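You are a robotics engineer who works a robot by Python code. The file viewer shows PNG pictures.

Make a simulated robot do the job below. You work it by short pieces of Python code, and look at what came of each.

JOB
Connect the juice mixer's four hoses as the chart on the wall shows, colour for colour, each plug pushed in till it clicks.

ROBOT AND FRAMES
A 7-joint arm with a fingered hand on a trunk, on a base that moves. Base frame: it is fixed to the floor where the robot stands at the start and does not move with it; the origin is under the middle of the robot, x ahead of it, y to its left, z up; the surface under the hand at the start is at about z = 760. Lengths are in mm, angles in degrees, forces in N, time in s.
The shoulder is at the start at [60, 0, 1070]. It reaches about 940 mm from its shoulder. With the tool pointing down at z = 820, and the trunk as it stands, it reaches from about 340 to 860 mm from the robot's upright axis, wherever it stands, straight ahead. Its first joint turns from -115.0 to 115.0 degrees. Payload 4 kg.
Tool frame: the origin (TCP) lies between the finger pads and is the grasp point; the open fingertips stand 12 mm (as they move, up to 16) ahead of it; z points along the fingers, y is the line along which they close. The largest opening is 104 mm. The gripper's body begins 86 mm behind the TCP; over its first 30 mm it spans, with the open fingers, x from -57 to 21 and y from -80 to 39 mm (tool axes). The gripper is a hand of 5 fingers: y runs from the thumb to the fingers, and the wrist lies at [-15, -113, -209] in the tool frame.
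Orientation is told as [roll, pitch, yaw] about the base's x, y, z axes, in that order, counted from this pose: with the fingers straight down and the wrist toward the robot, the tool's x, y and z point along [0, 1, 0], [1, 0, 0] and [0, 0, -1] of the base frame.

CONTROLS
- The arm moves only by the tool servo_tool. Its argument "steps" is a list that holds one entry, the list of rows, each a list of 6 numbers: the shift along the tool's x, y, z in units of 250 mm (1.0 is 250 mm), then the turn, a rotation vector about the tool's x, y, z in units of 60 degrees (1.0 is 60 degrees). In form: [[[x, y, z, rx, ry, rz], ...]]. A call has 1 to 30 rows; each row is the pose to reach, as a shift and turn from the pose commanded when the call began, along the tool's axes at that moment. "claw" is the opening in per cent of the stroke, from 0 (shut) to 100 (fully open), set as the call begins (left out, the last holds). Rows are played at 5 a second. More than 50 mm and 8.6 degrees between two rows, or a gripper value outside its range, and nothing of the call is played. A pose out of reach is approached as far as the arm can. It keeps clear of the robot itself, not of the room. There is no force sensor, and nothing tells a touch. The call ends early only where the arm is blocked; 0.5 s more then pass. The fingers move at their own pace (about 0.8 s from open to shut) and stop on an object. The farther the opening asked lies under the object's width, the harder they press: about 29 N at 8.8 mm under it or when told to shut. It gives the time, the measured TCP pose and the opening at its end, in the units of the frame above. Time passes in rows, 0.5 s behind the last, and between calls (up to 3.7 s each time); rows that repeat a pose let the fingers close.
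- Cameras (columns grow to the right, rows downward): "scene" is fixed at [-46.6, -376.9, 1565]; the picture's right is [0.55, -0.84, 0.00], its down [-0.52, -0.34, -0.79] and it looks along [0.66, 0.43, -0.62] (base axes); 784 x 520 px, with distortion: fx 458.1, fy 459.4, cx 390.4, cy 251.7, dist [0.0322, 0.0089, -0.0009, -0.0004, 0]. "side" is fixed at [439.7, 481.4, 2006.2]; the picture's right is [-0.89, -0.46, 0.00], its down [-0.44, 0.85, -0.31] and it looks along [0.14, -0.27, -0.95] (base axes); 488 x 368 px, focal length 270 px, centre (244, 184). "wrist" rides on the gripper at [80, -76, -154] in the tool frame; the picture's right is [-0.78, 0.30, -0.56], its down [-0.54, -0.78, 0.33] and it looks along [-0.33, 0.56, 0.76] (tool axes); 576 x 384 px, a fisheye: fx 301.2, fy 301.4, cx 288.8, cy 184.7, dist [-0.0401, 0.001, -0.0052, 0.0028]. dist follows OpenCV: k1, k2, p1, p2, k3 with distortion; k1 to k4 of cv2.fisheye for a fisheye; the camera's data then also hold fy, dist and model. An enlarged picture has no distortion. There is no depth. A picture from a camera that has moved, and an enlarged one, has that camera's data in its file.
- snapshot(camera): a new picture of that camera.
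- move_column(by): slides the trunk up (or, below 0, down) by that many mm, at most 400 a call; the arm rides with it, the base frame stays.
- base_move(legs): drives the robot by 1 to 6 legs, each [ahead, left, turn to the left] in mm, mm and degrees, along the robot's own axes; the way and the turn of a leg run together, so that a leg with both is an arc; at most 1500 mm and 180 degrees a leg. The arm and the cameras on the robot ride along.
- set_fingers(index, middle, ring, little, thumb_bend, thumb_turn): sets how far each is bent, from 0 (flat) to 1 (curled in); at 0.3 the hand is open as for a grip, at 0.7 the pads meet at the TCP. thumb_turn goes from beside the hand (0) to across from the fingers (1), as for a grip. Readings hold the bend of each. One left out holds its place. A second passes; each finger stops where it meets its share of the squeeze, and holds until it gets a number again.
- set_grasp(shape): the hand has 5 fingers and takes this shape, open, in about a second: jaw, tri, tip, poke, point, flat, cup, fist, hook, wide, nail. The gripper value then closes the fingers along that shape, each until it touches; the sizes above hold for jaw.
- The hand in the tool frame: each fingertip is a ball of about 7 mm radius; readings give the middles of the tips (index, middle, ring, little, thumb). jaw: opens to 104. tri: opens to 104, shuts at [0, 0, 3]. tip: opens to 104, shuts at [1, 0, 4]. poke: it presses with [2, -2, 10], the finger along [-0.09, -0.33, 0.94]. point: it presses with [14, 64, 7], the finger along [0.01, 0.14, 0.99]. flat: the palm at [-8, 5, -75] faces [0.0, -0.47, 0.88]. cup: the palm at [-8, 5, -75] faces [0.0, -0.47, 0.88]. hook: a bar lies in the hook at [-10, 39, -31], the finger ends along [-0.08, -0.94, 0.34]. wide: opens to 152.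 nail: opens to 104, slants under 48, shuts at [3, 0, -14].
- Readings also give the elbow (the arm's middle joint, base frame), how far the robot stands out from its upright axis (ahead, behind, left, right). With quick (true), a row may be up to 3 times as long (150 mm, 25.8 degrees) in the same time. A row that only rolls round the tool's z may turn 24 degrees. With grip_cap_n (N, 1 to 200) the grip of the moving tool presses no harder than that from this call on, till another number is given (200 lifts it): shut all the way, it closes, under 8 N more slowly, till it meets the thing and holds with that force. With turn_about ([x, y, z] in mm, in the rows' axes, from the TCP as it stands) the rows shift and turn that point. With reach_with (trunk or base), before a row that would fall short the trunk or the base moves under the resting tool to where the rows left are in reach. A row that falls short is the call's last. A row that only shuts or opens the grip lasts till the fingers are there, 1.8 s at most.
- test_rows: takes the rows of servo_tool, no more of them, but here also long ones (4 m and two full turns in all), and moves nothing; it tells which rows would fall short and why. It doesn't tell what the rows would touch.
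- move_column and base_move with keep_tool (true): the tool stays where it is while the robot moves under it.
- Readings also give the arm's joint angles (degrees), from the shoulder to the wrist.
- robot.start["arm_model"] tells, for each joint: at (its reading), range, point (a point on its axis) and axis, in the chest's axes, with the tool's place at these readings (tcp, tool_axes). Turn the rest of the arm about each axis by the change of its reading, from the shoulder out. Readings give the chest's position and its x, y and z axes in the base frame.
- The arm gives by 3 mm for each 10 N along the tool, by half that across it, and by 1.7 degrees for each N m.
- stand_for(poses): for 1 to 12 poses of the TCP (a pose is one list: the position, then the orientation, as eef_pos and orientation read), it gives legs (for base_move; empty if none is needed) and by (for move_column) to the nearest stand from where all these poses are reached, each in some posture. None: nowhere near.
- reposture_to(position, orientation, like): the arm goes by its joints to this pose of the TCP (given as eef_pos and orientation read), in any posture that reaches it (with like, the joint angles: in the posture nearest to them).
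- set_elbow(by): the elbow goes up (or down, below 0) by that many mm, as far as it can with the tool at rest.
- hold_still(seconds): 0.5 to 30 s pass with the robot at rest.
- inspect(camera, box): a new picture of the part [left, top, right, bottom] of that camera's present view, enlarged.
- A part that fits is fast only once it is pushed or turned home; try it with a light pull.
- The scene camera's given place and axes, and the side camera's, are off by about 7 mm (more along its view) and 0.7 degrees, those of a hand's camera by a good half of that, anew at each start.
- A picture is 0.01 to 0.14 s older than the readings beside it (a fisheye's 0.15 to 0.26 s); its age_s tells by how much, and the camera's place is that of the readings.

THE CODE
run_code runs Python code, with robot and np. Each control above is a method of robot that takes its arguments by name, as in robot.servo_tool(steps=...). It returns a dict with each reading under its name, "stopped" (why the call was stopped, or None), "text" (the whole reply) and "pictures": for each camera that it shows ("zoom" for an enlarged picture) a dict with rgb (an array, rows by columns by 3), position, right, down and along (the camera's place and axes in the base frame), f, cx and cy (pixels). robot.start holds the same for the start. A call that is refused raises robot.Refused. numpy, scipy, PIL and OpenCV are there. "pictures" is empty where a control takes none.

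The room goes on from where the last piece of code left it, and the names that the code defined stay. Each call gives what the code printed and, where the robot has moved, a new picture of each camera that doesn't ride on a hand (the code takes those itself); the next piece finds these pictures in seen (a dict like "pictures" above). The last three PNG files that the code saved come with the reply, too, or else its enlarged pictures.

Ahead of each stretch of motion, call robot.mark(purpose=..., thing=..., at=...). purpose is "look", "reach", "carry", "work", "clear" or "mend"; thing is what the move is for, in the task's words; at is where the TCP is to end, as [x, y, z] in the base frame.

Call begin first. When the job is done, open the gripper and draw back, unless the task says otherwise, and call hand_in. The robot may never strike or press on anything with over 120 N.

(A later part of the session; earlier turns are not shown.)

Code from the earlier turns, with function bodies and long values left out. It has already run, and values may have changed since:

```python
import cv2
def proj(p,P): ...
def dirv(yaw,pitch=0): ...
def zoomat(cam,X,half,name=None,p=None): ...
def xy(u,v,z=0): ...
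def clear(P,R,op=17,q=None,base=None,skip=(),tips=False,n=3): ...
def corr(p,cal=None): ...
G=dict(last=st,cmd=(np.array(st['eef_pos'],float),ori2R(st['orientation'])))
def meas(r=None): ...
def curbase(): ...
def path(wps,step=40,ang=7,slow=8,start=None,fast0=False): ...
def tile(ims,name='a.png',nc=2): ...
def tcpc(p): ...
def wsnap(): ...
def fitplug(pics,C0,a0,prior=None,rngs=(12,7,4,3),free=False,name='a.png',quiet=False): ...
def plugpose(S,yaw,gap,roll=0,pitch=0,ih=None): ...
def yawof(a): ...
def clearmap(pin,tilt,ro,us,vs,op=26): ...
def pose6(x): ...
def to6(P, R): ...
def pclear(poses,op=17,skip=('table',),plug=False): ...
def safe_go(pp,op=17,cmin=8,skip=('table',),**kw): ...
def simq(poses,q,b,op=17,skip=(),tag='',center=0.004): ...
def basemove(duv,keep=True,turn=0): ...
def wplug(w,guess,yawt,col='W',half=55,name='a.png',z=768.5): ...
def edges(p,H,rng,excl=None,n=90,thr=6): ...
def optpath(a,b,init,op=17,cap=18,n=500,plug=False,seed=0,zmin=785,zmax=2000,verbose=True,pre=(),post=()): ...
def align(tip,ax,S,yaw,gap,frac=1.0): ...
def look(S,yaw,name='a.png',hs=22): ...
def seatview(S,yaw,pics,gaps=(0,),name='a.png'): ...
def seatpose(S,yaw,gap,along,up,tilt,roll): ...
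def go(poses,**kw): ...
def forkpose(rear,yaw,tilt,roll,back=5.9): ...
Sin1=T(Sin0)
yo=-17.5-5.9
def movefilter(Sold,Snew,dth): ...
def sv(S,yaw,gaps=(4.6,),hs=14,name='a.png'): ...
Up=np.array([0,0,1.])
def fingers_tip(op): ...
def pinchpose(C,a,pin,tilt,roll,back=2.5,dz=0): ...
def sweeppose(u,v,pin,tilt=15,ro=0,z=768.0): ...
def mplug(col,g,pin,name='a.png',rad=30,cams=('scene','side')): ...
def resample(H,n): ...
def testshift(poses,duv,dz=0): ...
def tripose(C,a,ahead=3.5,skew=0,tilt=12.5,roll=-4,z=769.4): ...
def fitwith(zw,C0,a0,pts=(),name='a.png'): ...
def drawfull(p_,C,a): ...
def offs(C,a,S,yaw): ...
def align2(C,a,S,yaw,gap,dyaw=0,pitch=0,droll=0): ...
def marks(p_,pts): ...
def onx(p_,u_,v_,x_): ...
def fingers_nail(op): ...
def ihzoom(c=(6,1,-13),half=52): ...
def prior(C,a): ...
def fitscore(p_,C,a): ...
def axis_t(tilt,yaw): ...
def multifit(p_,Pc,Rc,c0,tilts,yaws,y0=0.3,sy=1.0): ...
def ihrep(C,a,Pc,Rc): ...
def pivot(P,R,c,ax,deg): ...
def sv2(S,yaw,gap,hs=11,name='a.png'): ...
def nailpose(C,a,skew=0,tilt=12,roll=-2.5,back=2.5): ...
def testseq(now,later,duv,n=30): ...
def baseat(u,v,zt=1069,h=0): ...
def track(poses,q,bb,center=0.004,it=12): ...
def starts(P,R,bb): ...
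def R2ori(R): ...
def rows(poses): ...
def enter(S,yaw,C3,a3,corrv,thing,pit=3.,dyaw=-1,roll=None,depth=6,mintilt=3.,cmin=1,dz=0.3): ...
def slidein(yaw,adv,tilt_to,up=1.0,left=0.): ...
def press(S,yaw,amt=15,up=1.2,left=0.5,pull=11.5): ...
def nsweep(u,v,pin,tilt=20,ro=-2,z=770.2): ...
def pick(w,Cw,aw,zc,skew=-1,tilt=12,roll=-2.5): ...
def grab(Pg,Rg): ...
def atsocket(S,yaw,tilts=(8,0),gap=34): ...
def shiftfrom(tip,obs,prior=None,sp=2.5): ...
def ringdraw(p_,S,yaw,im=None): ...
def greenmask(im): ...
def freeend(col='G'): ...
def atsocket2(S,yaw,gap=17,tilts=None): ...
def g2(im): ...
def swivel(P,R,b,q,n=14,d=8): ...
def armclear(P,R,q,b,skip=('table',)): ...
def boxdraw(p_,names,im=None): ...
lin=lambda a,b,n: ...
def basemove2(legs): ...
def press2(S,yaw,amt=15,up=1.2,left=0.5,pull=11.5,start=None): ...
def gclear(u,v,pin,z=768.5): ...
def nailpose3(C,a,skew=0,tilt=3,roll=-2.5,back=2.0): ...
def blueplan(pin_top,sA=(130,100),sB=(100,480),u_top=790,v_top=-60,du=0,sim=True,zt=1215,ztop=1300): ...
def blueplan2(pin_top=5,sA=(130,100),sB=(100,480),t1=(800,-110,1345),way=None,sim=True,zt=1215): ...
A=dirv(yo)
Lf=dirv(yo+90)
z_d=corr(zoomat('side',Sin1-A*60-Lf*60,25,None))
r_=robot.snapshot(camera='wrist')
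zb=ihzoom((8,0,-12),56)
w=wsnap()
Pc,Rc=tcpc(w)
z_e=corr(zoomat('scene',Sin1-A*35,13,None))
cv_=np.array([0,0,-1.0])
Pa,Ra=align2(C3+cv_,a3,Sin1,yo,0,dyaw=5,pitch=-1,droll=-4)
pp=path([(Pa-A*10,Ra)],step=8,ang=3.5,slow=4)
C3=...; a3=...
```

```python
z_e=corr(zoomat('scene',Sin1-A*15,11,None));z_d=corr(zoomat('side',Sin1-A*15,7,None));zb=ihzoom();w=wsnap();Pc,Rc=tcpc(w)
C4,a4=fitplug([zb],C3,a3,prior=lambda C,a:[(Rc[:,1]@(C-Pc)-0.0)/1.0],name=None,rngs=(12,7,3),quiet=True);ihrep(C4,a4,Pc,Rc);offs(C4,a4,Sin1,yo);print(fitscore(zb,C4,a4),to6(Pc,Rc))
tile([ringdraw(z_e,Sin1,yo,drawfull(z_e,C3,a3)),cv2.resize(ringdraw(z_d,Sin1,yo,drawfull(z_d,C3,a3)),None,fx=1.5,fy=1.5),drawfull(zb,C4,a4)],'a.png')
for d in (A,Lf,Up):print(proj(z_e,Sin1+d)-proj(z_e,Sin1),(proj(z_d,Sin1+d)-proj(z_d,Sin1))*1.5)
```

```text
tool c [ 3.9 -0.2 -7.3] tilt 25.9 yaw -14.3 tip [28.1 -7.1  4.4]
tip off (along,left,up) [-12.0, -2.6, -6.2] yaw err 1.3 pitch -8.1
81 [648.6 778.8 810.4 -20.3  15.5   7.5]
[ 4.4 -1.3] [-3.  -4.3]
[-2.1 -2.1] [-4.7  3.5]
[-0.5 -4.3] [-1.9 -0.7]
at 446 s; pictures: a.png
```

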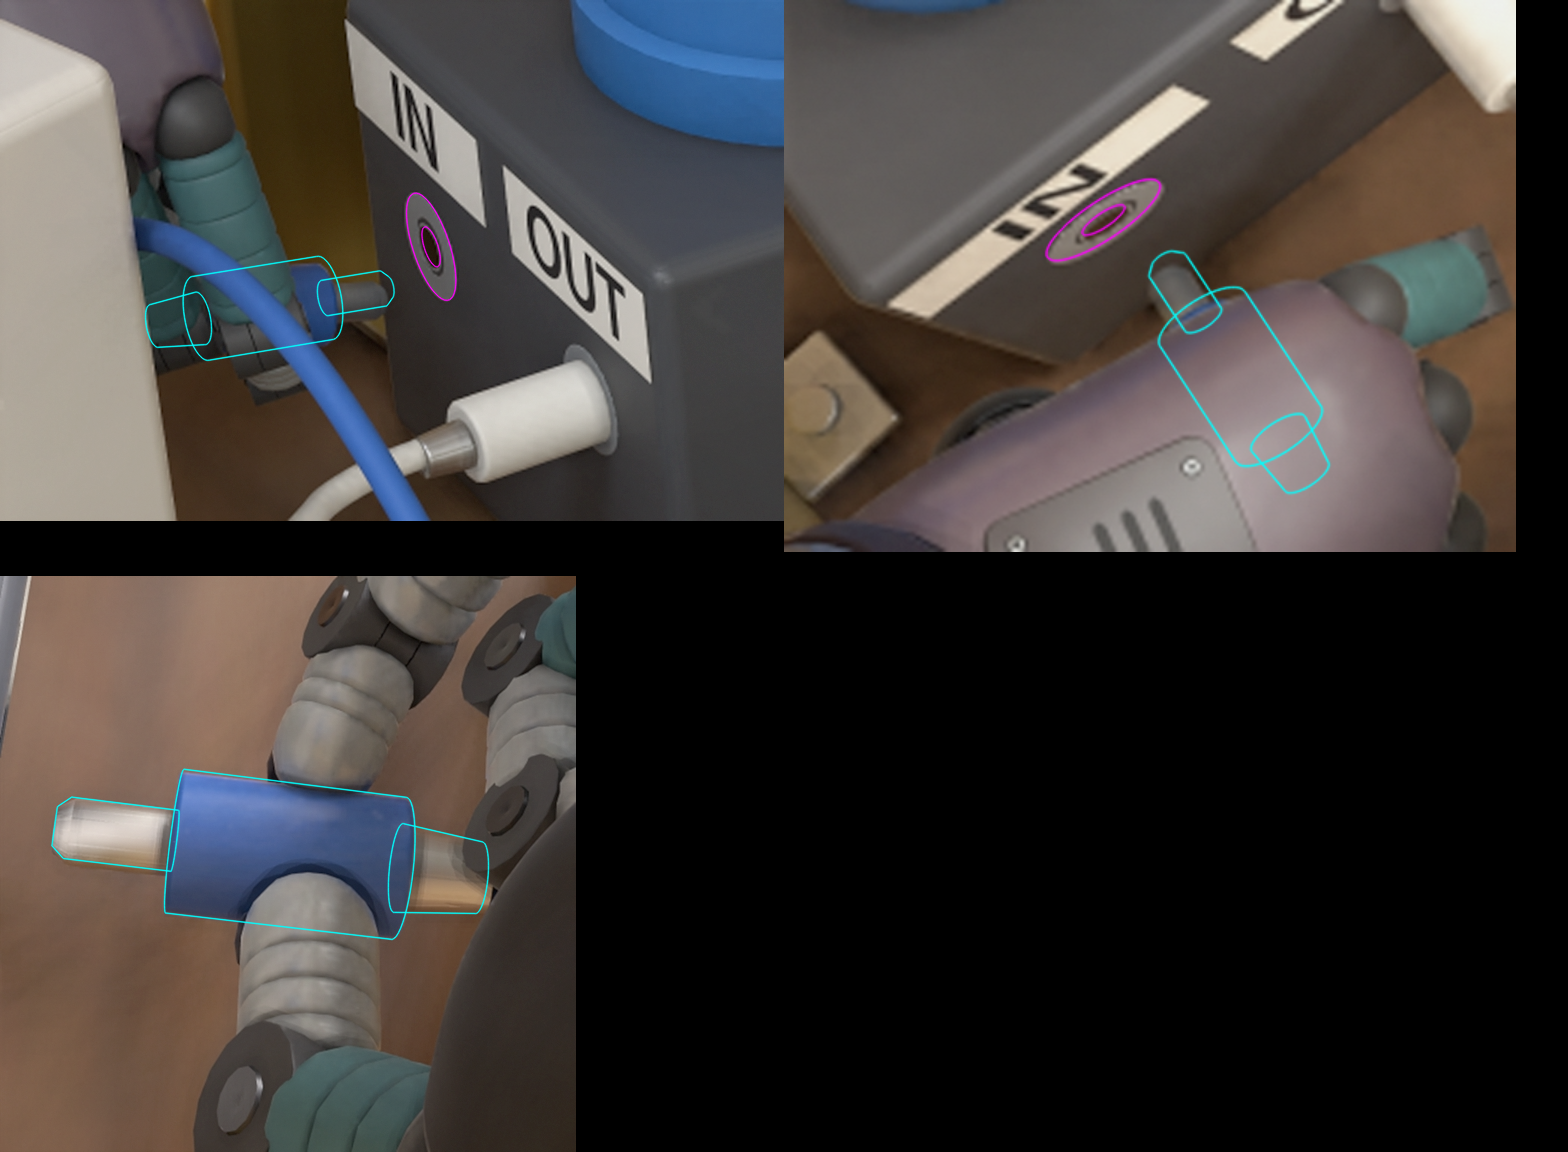

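```python
P0_,R0_=G['cmd'];D=A*9+Lf*2.9+Up*4.7
robot.mark(purpose='work',thing='blue hose plug into the filter IN socket',at=[float(x) for x in P0_+D+A*17])
go([(P0_+D*0.35+Up*0.8,R0_),(P0_+D*0.75+Up*0.6,R0_),(P0_+D,R0_)])
a5=dirv(yo+1)*np.cos(0.13)-Up*np.sin(0.13);C5=Sin1-A*3-a5*27.75
z_e=corr(zoomat('scene',Sin1-A*15,11,None));z_d=corr(zoomat('side',Sin1-A*15,7,None));zb=ihzoom()
tile([ringdraw(z_e,Sin1,yo,drawfull(z_e,C5,a5)),cv2.resize(ringdraw(z_d,Sin1,yo,drawfull(z_d,C5,a5)),None,fx=1.5,fy=1.5),g2(z_e['rgb']),drawfull(zb,C5,a5)],'a.png');print(G['last']['fingertips'],meas()[0]-G['cmd'][0])
```

```text
t 446.8 pos [859.8, 547.0, 816.9] ori [15.5, 7.4, -127.7] w 5.7 q [-43.7, 94.5, -55.4, 45.5, 35.3, 75.7, 148.2] base [232.1, 402.5, -0.0] 1214.8 stopped None
[[4.3, 10.9, -10.6], [-7.5, -3.6, -59.6], [-24.1, -3.7, -65.0], [-37.2, -4.5, -70.8], [0.4, -13.2, -15.4]] [-2.8 -0.9  2.3]
at 447 s; pictures: scene, side, a.png
```

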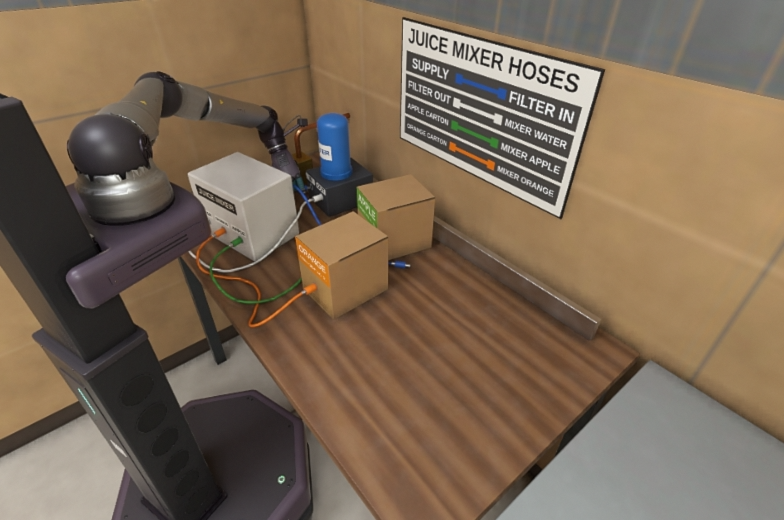

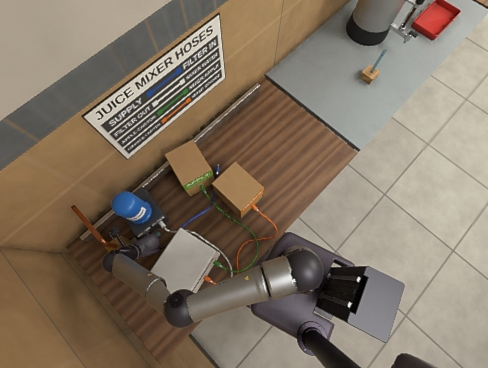

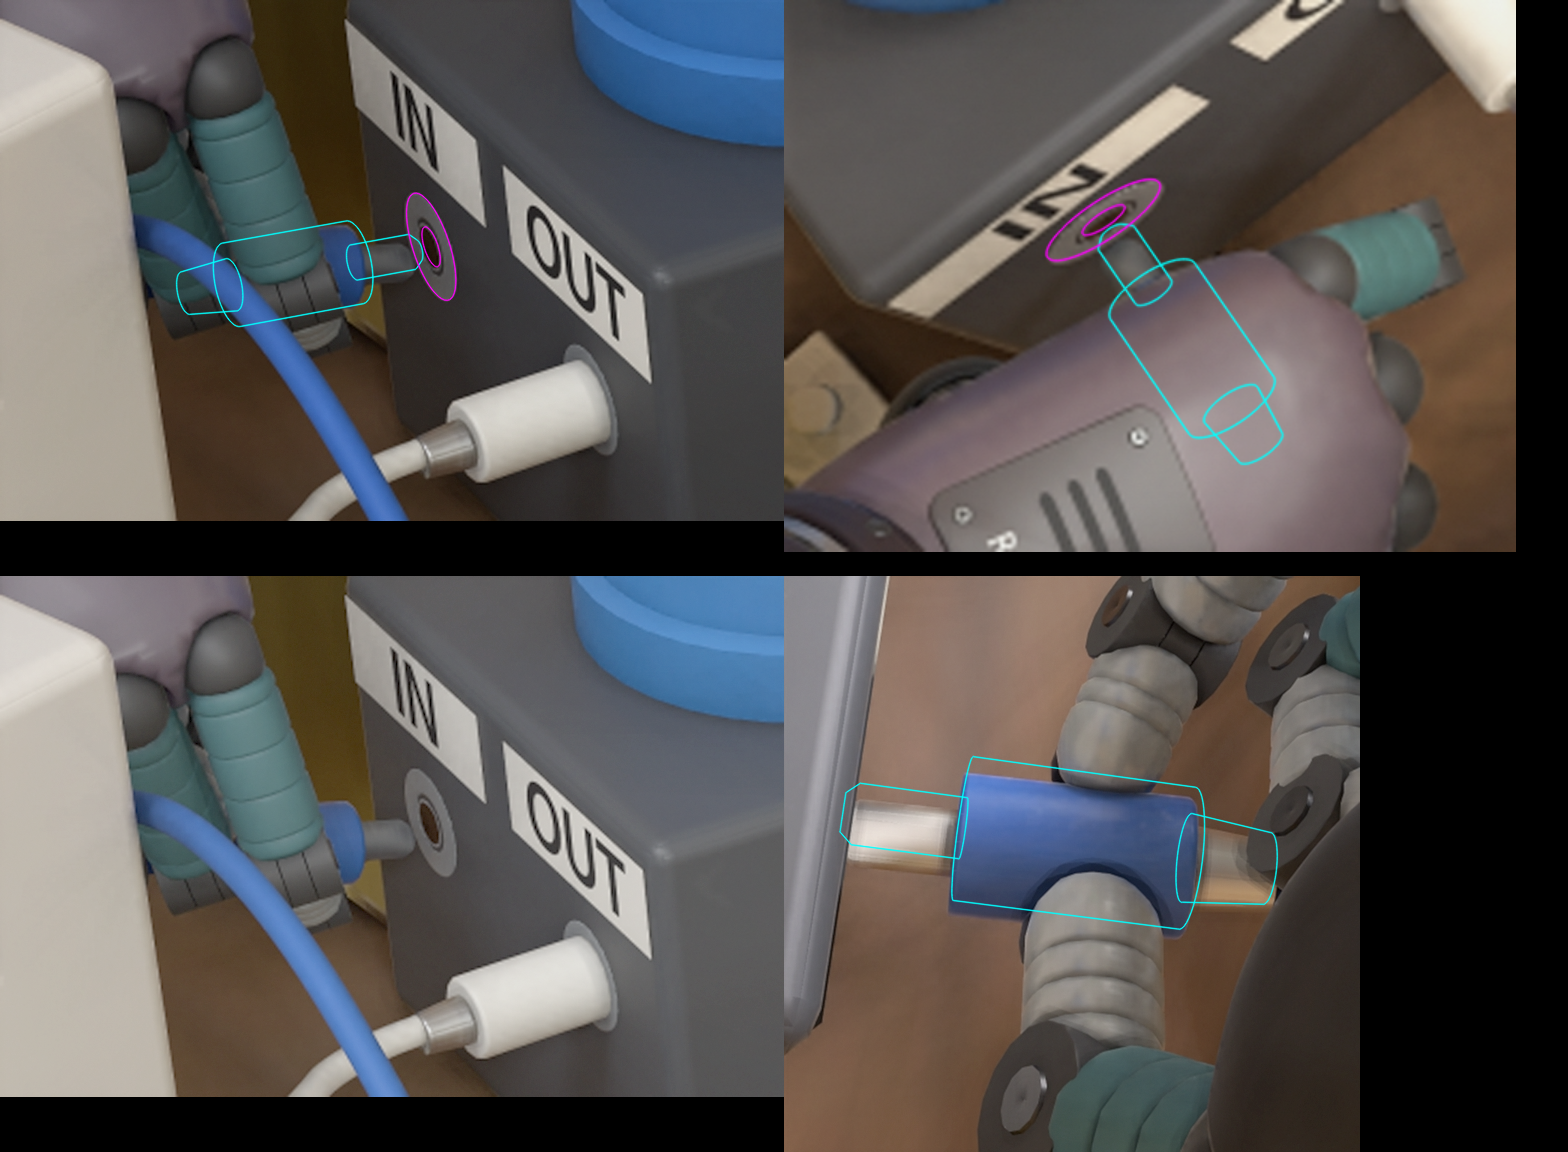

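```python
P0_,R0_=G['cmd'];d0=meas()[0]-P0_
go([(P0_+A*a_-Lf*0.5+Up*u_,R0_) for a_,u_ in ((1.2,2.2),(4.5,2.3),(8,1.8),(10.5,0.8),(12.5,-0.3))])
print('defl change',np.round([(meas()[0]-G['cmd'][0]-d0)@d for d in (A,Lf,Up)],1))
ps_=sv2(Sin1,yo,6)
```

```text
t 448.5 pos [872.0, 544.5, 815.6] ori [15.5, 7.4, -127.8] w 6.3 q [-41.4, 95.4, -55.6, 41.8, 34.8, 77.0, 148.6] base [231.9, 402.5, -0.0] 1215.3 stopped None
defl change [-0.3  3.1 -1. ]
cmd [670.3 780.1 814.3 -20.4  15.7   7.4] meas [667.9 781.5 815.6 -20.3  15.5   7.4] cam [667.9 781.5 815.3 -20.3  15.5   7.4]
defl along,left,up [-2.6  1.1  1.3] [[7.1, 11.9, -11.2], [0.1, -13.0, -15.5]]
at 449 s; pictures: scene, side, a.png
```

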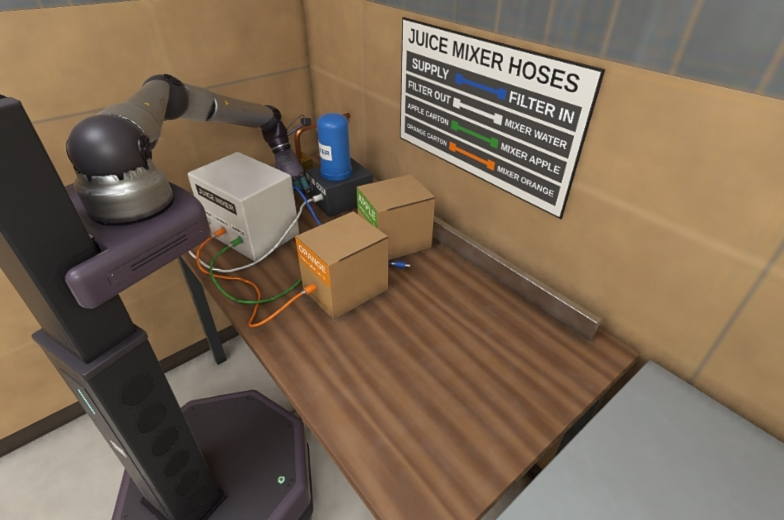

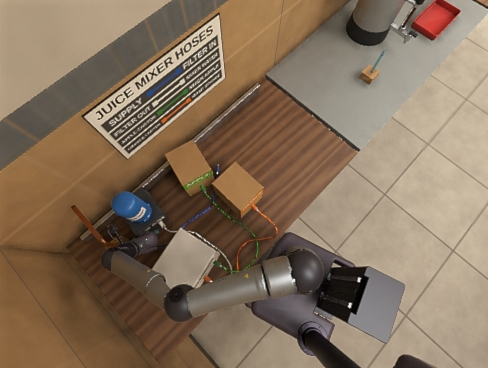

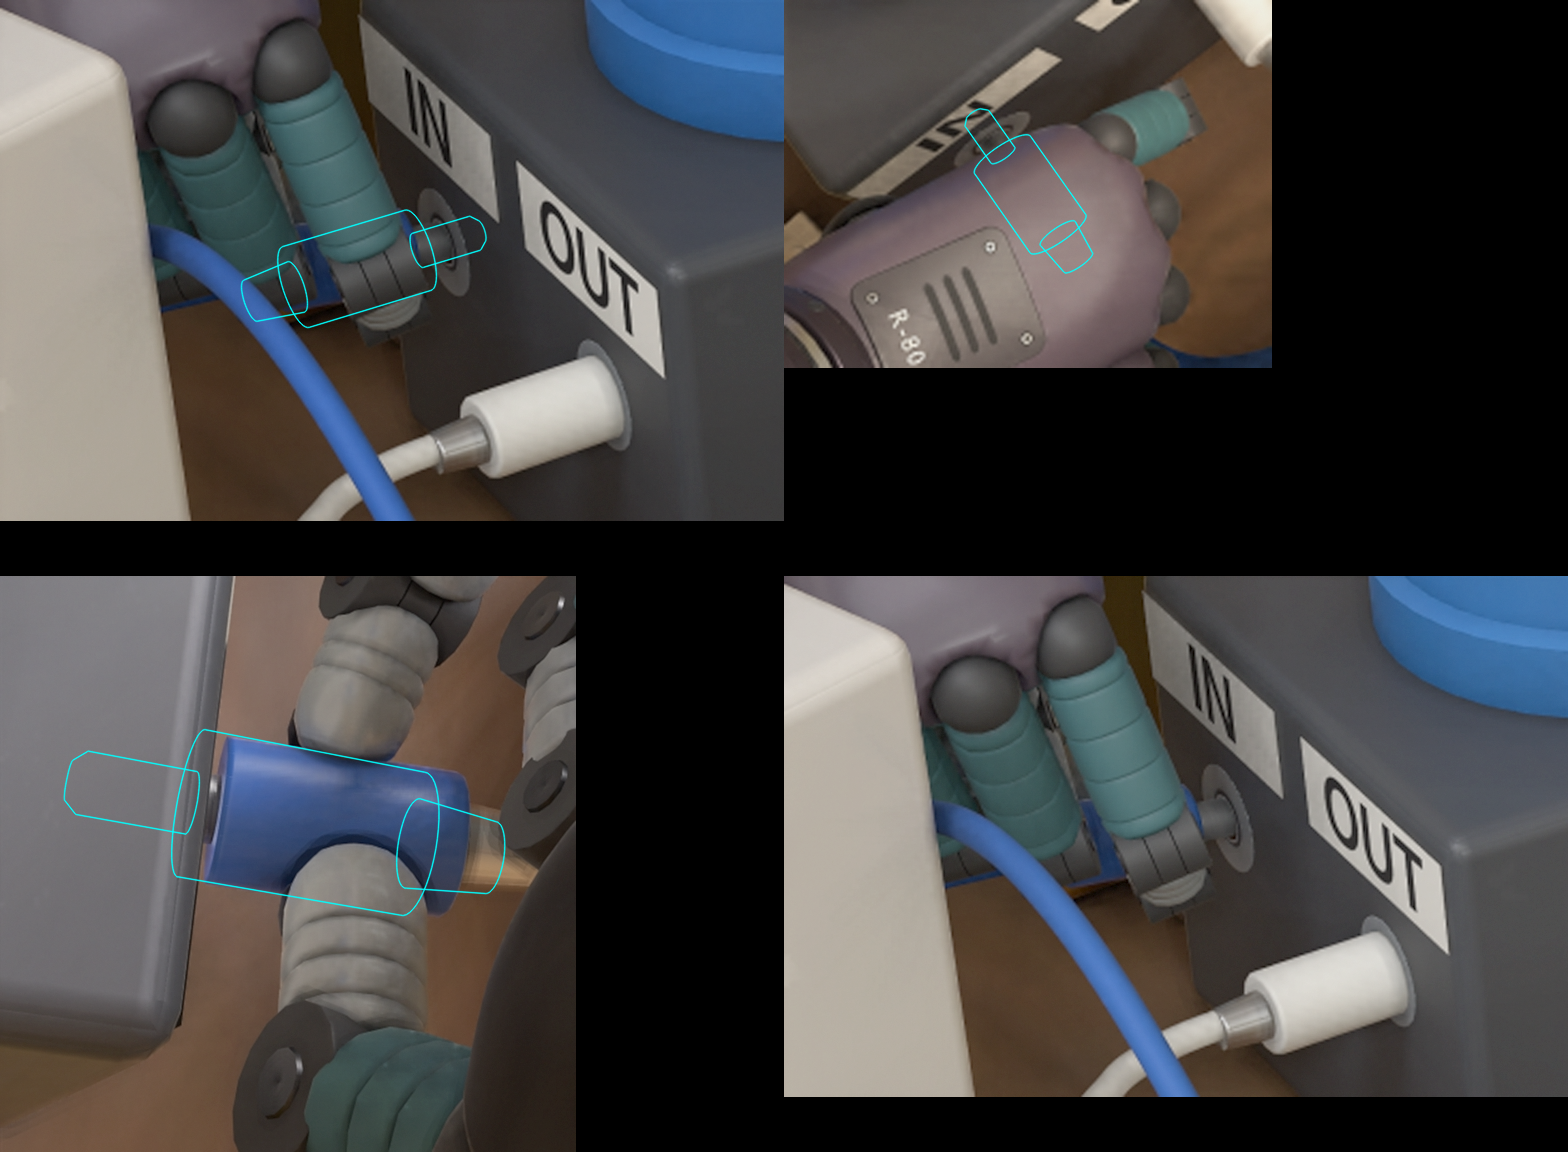

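```python
P0_,R0_=G['cmd']
go([(P0_+A*a_+Up*u_,R0_) for a_,u_ in ((0,-1.8),(1.5,-3.2),(3.5,-3.4),(5.5,-3.2))],grip_cap_n=11)
ps_=sv2(Sin1,yo,4.6)
```

```text
t 449.7 pos [875.8, 541.5, 812.8] ori [15.5, 7.4, -127.7] w 6.3 q [-40.5, 96.0, -55.6, 40.1, 34.6, 77.5, 148.9] base [232.1, 402.5, -0.0] 1215.3 stopped None
cmd [675.8 779.6 811.1 -20.4  15.7   7.4] meas [672.4 779.8 812.8 -20.2  15.5   7.4] cam [672.  781.1 812.9 -20.3  15.5   7.4]
defl along,left,up [-3.4 -0.1  1.7] [[7.1, 11.9, -11.2], [1.0, -13.2, -15.6]]
at 450 s; pictures: scene, side, a.png
```

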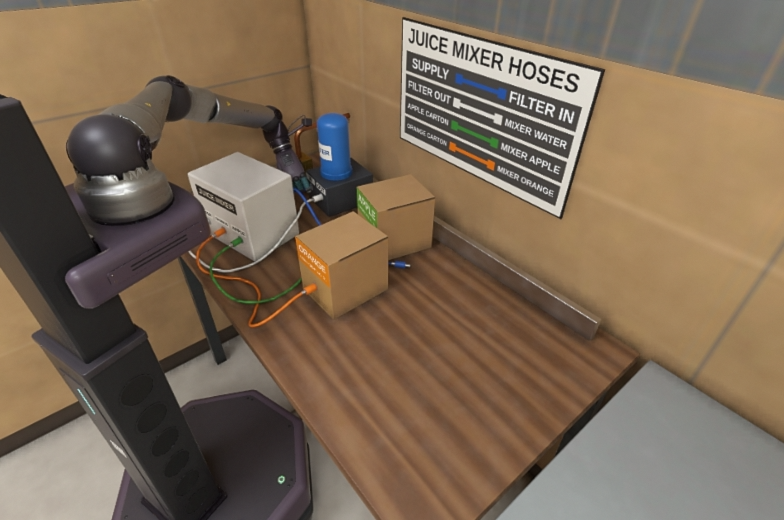

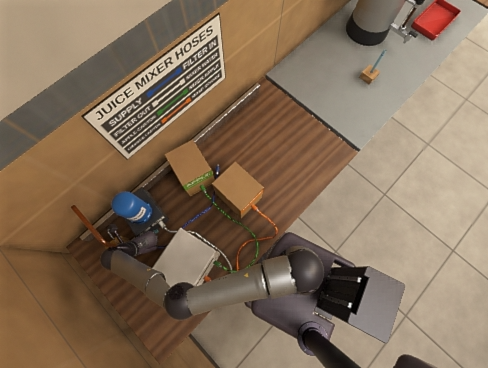

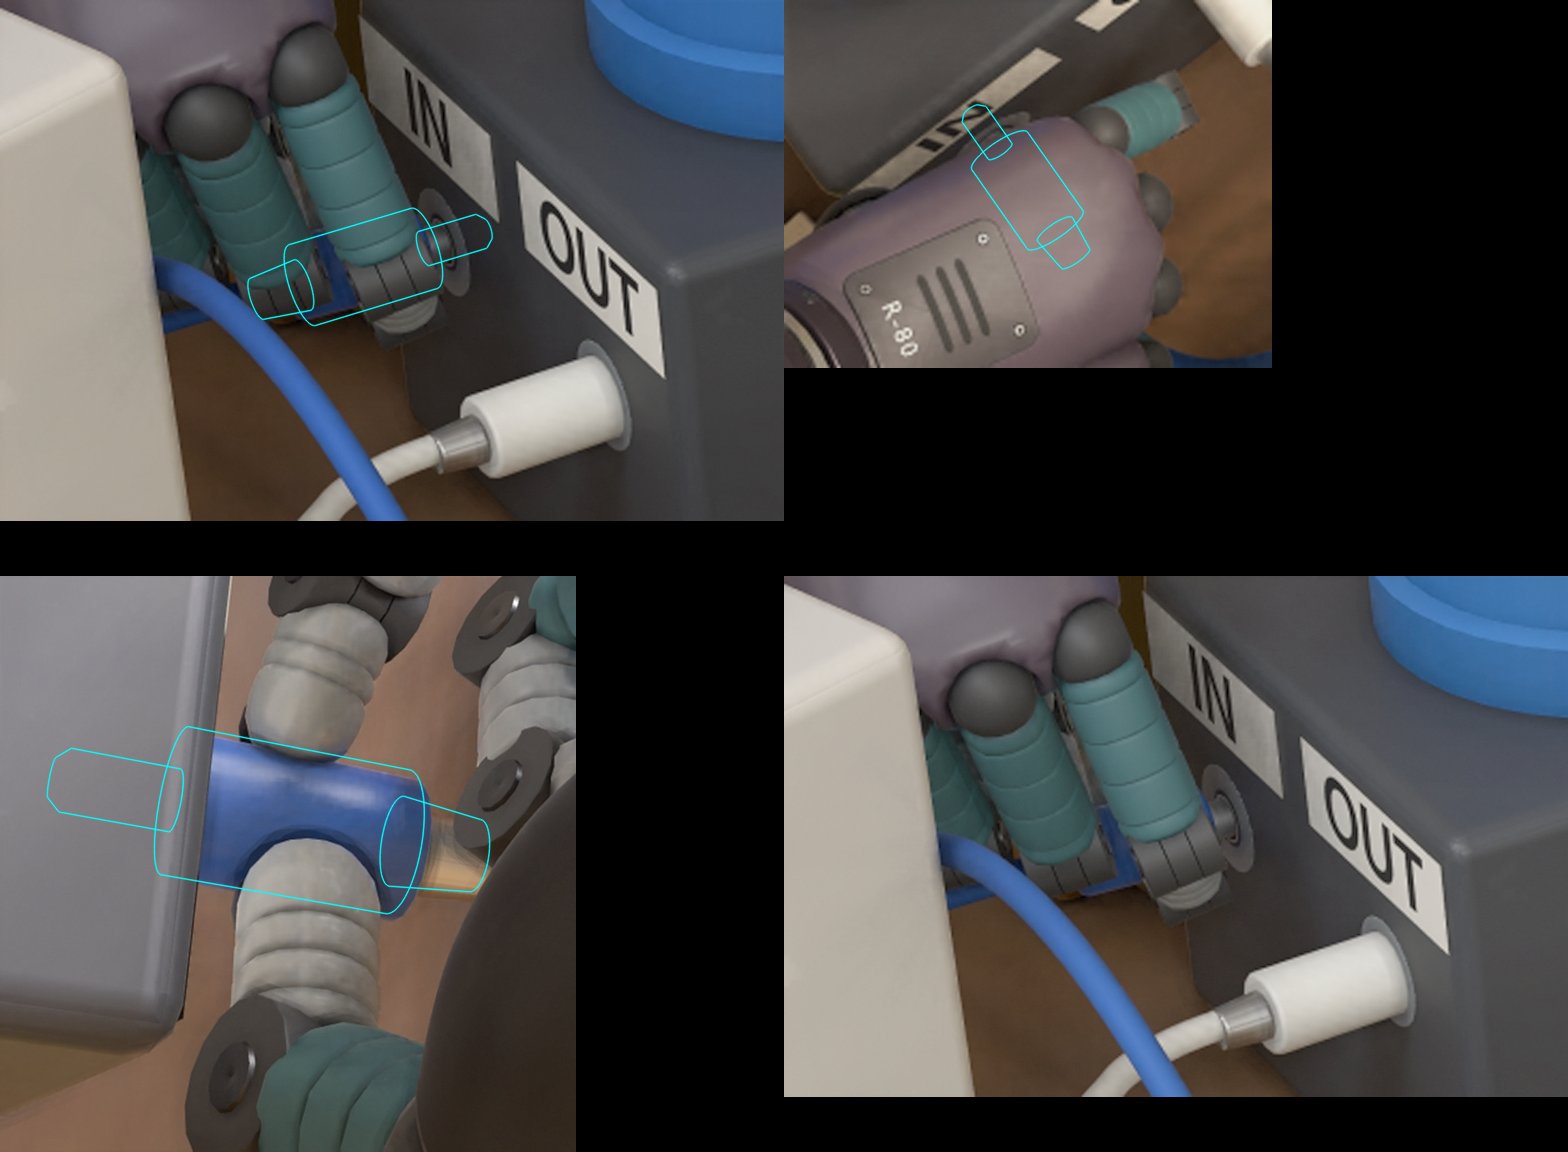

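```python
P0_,R0_=G['cmd']
Pt,Rt=plugpose(Sin1,yo,-8.6,roll=8,ih=(np.array([6.0,-0.3,-13.6]),axis_t(14,0)));Pt=Pt-Up*1.0;print(to6(Pt,Rt),clear(Pt,Rt,25,tips=True),clear(Pt+A*9,Rt,12,tips=True))
robot.mark(purpose='mend',thing='blue hose plug in the filter IN socket',at=[float(x) for x in Pt])
go([(P0_-A*1.5,R0_)]*2,claw=24)
go(path([(Pt,Rt)],step=6,ang=5,slow=4))
ps_=sv2(Sin1,yo,5.6)
```

```text
[668.1 780.5 805.2  -5.9  14.    8. ] [('filter', 15), ('pipe', 28), ('supply', 31)] [('filter', 6), ('supply', 27), ('pipe', 29)]
t 450.7 pos [876.9, 541.9, 813.0] ori [15.6, 7.4, -127.8] w 26.2 q [-40.5, 95.9, -55.6, 40.3, 34.6, 77.3, 148.9] base [232.2, 402.4, -0.0] 1215.5 stopped None
t 452.1 pos [870.9, 543.1, 805.6] ori [13.7, 8.0, -113.6] w 24.8 q [-45.2, 93.3, -53.7, 51.5, 33.0, 65.3, 134.2] base [232.1, 402.5, -0.0] 1215.5 stopped None
cmd [668.1 780.5 805.2  -5.9  14.    8. ] meas [667.3 779.8 805.6  -6.1  13.7   8. ] cam [667.5 779.2 805.9  -5.9  13.8   8. ]
defl along,left,up [-0.8 -0.8  0.4] [[3.4, 19.6, -13.0], [2.1, -20.3, -14.7]]
at 452 s; pictures: scene, side, a.png
```

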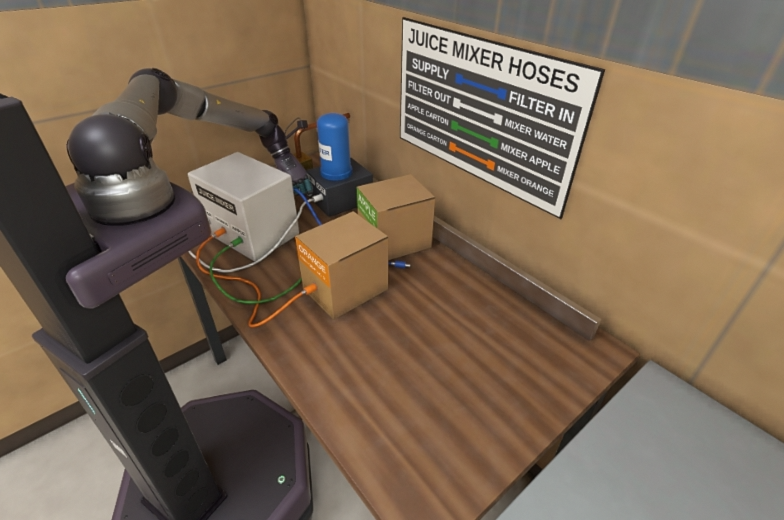

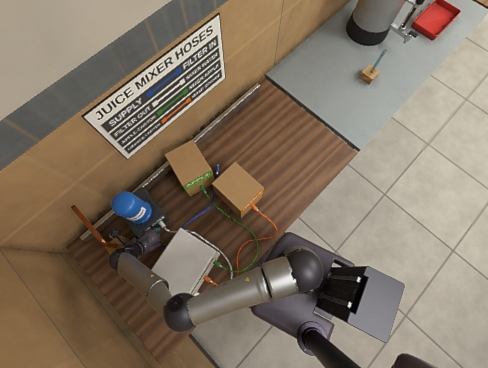

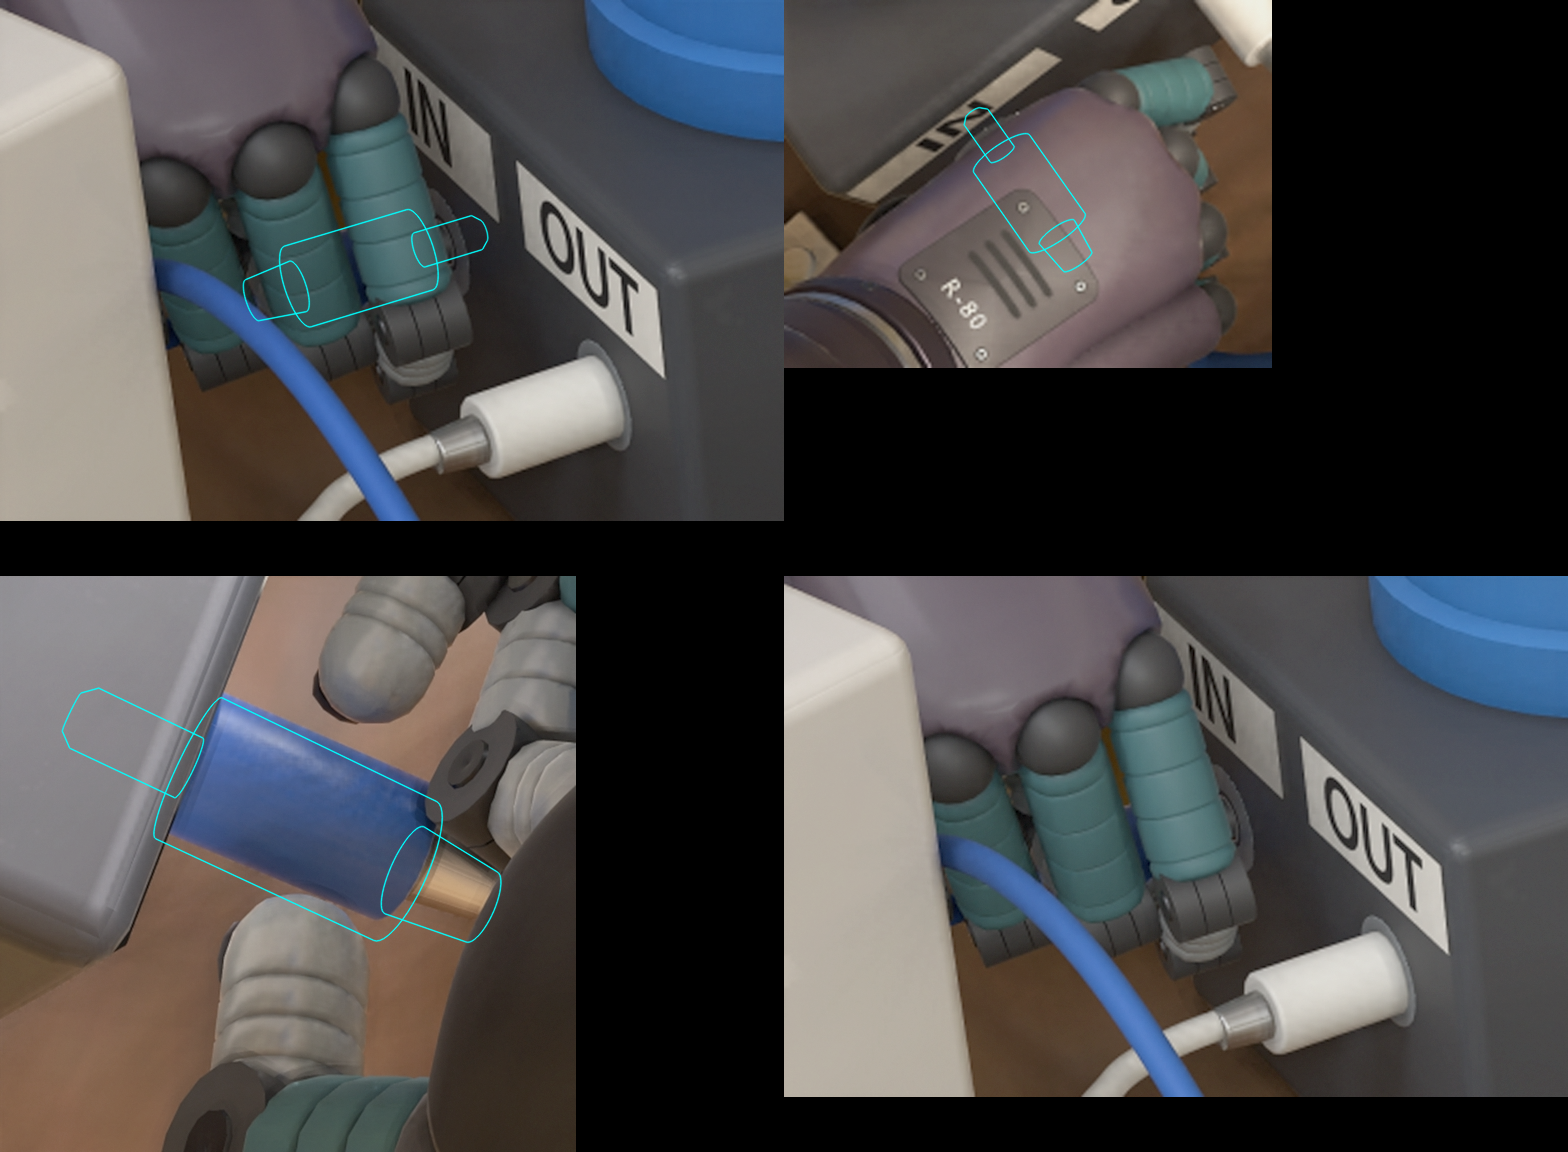

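```python
robot.mark(purpose='work',thing='blue hose plug into the filter IN socket',at=[float(x) for x in Pt+A*8])
go([G['cmd']]*2,claw=3,grip_cap_n=15);print([G['last']['fingertips'][i] for i in (0,4)]);za=ihzoom()
if 8<G['last']['gripper_width']<14:
    press2(Sin1,yo,amt=17,up=0.8,left=0.8,pull=13)
ps_=sv2(Sin1,yo,0)
zs_=corr(zoomat('side',xy(760,730,860),25,None));tile([za['rgb'],cv2.resize(boxdraw(zs_,['filter']),None,fx=1.5,fy=1.5)],'b.png')
```

```text
t 453.8 pos [870.8, 543.4, 806.1] ori [13.8, 8.1, -113.4] w 10.5 q [-45.3, 93.2, -53.7, 51.6, 33.0, 65.2, 134.2] base [232.1, 402.5, -0.0] 1215.5 stopped None
[[3.2, 12.3, -15.0], [3.0, -13.9, -15.6]]
t 455.7 pos [879.7, 541.3, 805.4] ori [13.6, 8.0, -113.9] w 9.2 q [-43.1, 94.2, -53.9, 47.8, 32.6, 66.9, 134.9] base [231.8, 402.5, -0.0] 1215.8 stopped None
!! off by 8.993236107158877
pressed: advance 9.0 defl [-9.   0.3 -0.6] [[3.2, 12.3, -15.0], [0.3, -12.5, -16.1]]
t 456.9 pos [876.7, 540.6, 806.5] ori [14.0, 8.0, -113.6] w 8.9 q [-44.7, 94.3, -55.2, 49.9, 34.4, 66.0, 134.1] base [232.5, 402.3, -0.1] 1217.0 stopped None
cmd [672.1 780.5 806.   -5.9  14.    8. ] meas [673.6 779.2 806.5  -6.1  14.    8. ] cam [674.5 779.2 805.7  -6.1  14.    8. ]
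defl along,left,up [ 1.6 -1.2  0.5] [[3.4, 11.4, -13.1], [1.9, -12.9, -15.3]]
at 457 s; pictures: scene, side, a.png, b.png
```

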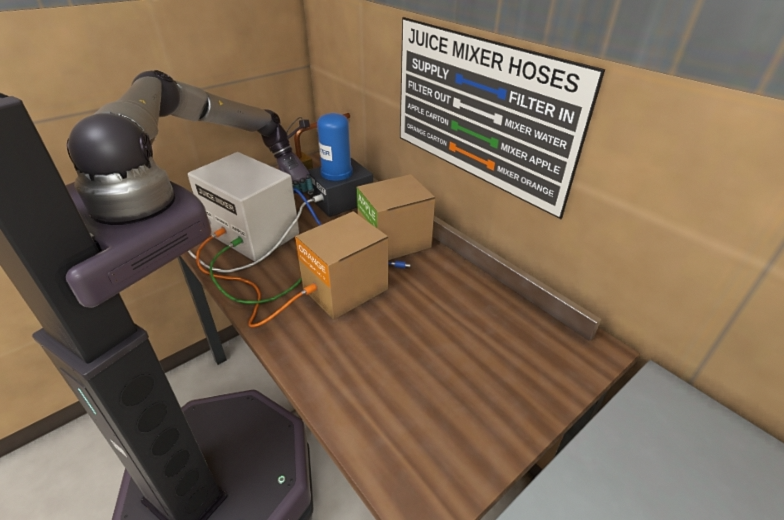

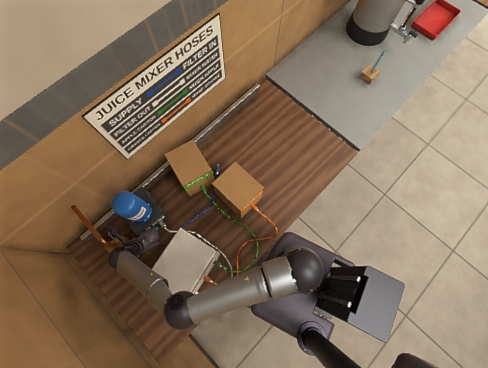

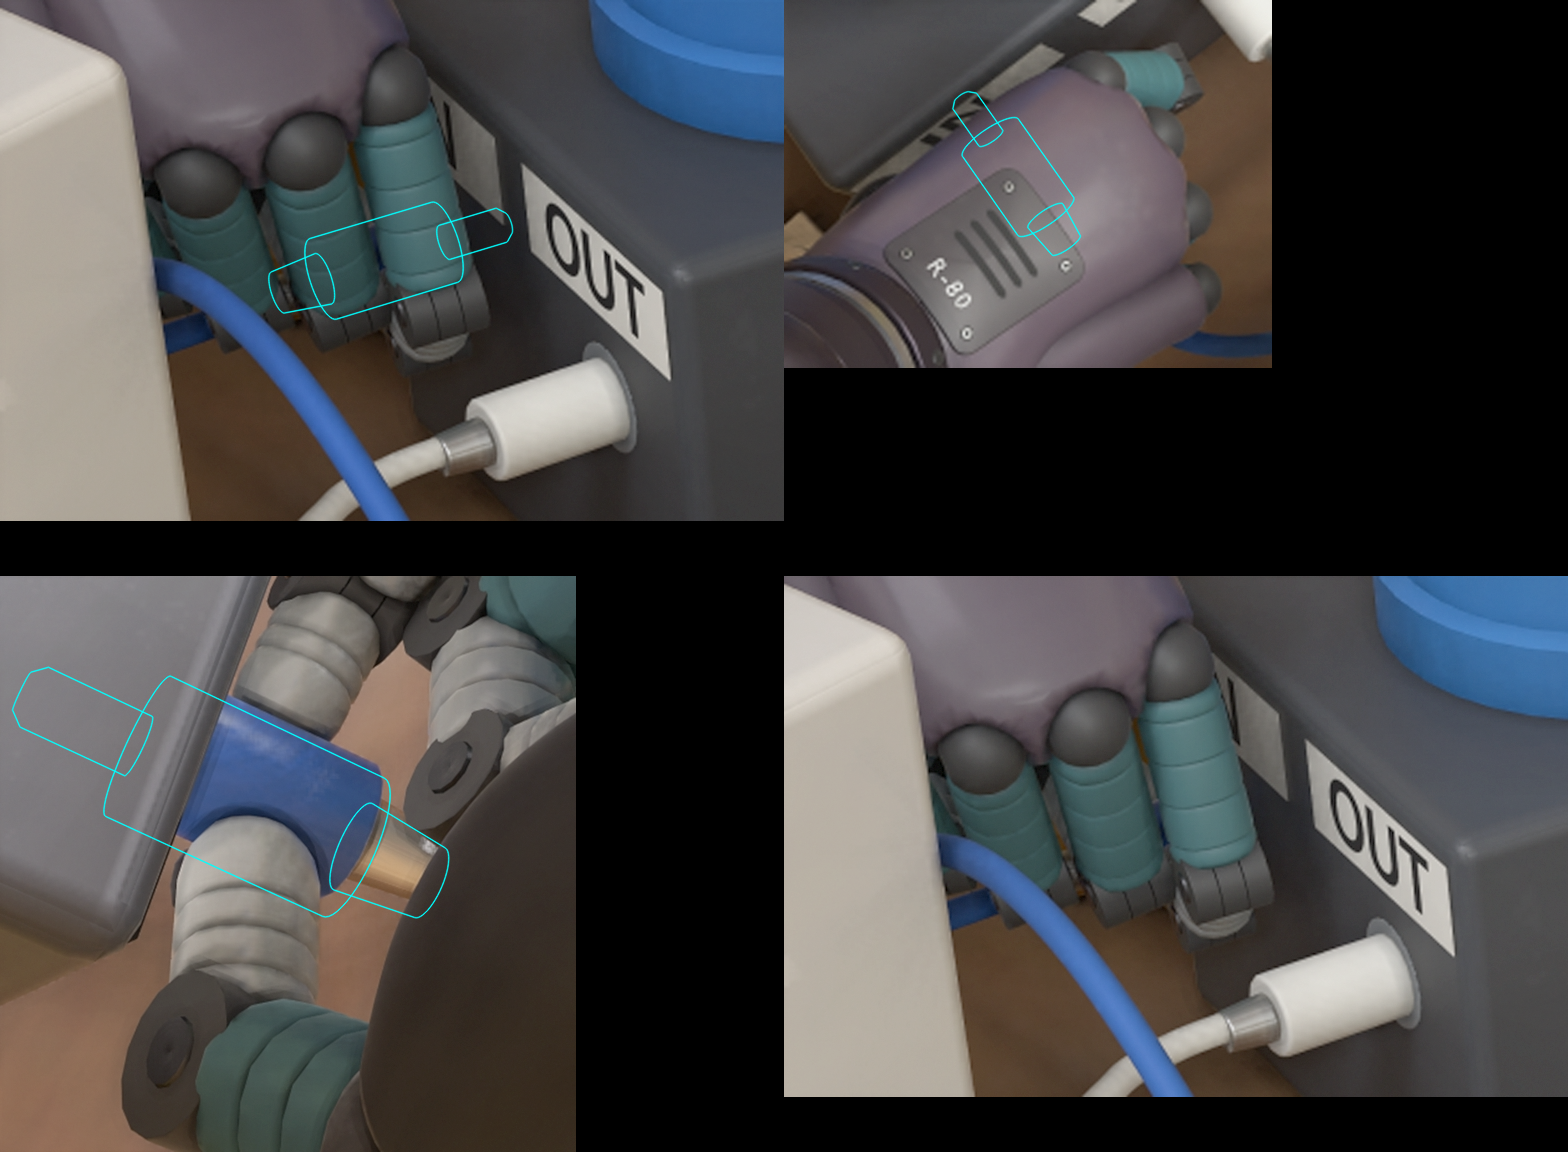

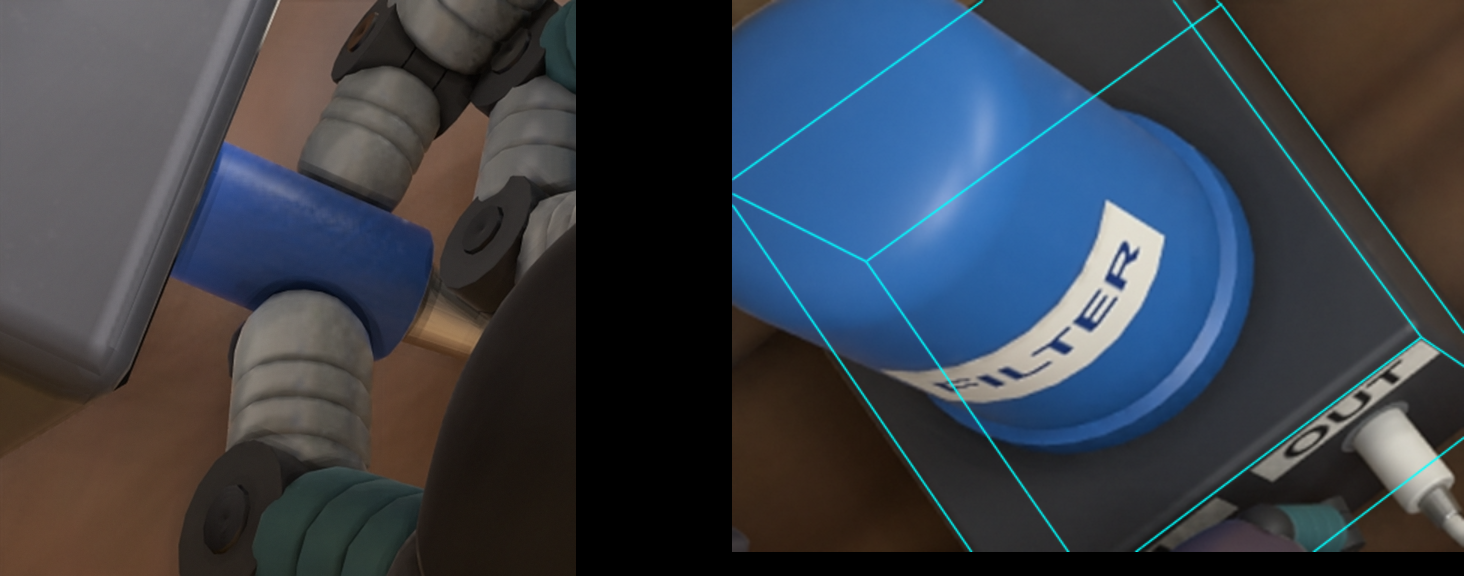

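```python
P0_,R0_=G['cmd'];xr=to6(P0_+A*1.8,R0_)
pr=path([pose6(x) for x in (xr+[-8,1,28,0,-1,1],[646,775,900,-7,11,9],[635,735,995,-22,12,4])],start=pose6(xr),step=30,ang=6,slow=14)
b1=curbase();Qr,e,m_,_,_=track(pr,np.array(G['last']['joint angles']),b1);c1=pclear(pr,28);print(c1.round(),[armclear(*p_,q_,b1)[1] for p_,q_ in zip(pr,Qr)],Qr[-1].round())
robot.mark(purpose='clear',thing='blue hose plug at the filter IN socket',at=[float(x) for x in pr[-1][0]])
if c1.min()>7:
    go([(P0_+A*1.8,R0_)]*2,claw=28);go(pr)
    z1=corr(zoomat('scene',Sin1-A*15,12,None));z2=corr(zoomat('side',Sin1-A*15,9,None))
    tile([drawfull(z1,Sin1-A*12.55,A),cv2.resize(drawfull(z2,Sin1-A*12.55,A),None,fx=1.4,fy=1.4)],'a.png')
    z3=corr(zoomat('scene',xy(590,600,830),70,None));z4=corr(zoomat('side',xy(610,550,820),70,None));w=wsnap()
    tile([z3['rgb'],cv2.resize(z4['rgb'],None,fx=1.5,fy=1.5),w['rgb']],'b.png')
```

```text
[14. 19. 28. 32. 27. 33. 43. 56. 62.] [68, 82, 101, 123, 139, 149, 156, 161, 165] [-50.  76. -63.  63.  30.  85. 134.]
t 457.9 pos [875.7, 543.0, 806.6] ori [13.6, 8.1, -113.4] w 31.1 q [-44.6, 94.3, -55.1, 49.7, 34.4, 66.2, 134.0] base [232.0, 402.5, -0.0] 1216.5 stopped None
t 460.3 pos [824.9, 510.0, 996.2] ori [11.9, 3.9, -129.5] w 29.6 q [-50.1, 74.2, -61.5, 65.5, 29.1, 84.1, 134.1] base [232.1, 402.5, -0.0] 1215.6 stopped None
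at 460 s; pictures: scene, side, a.png, b.png
```

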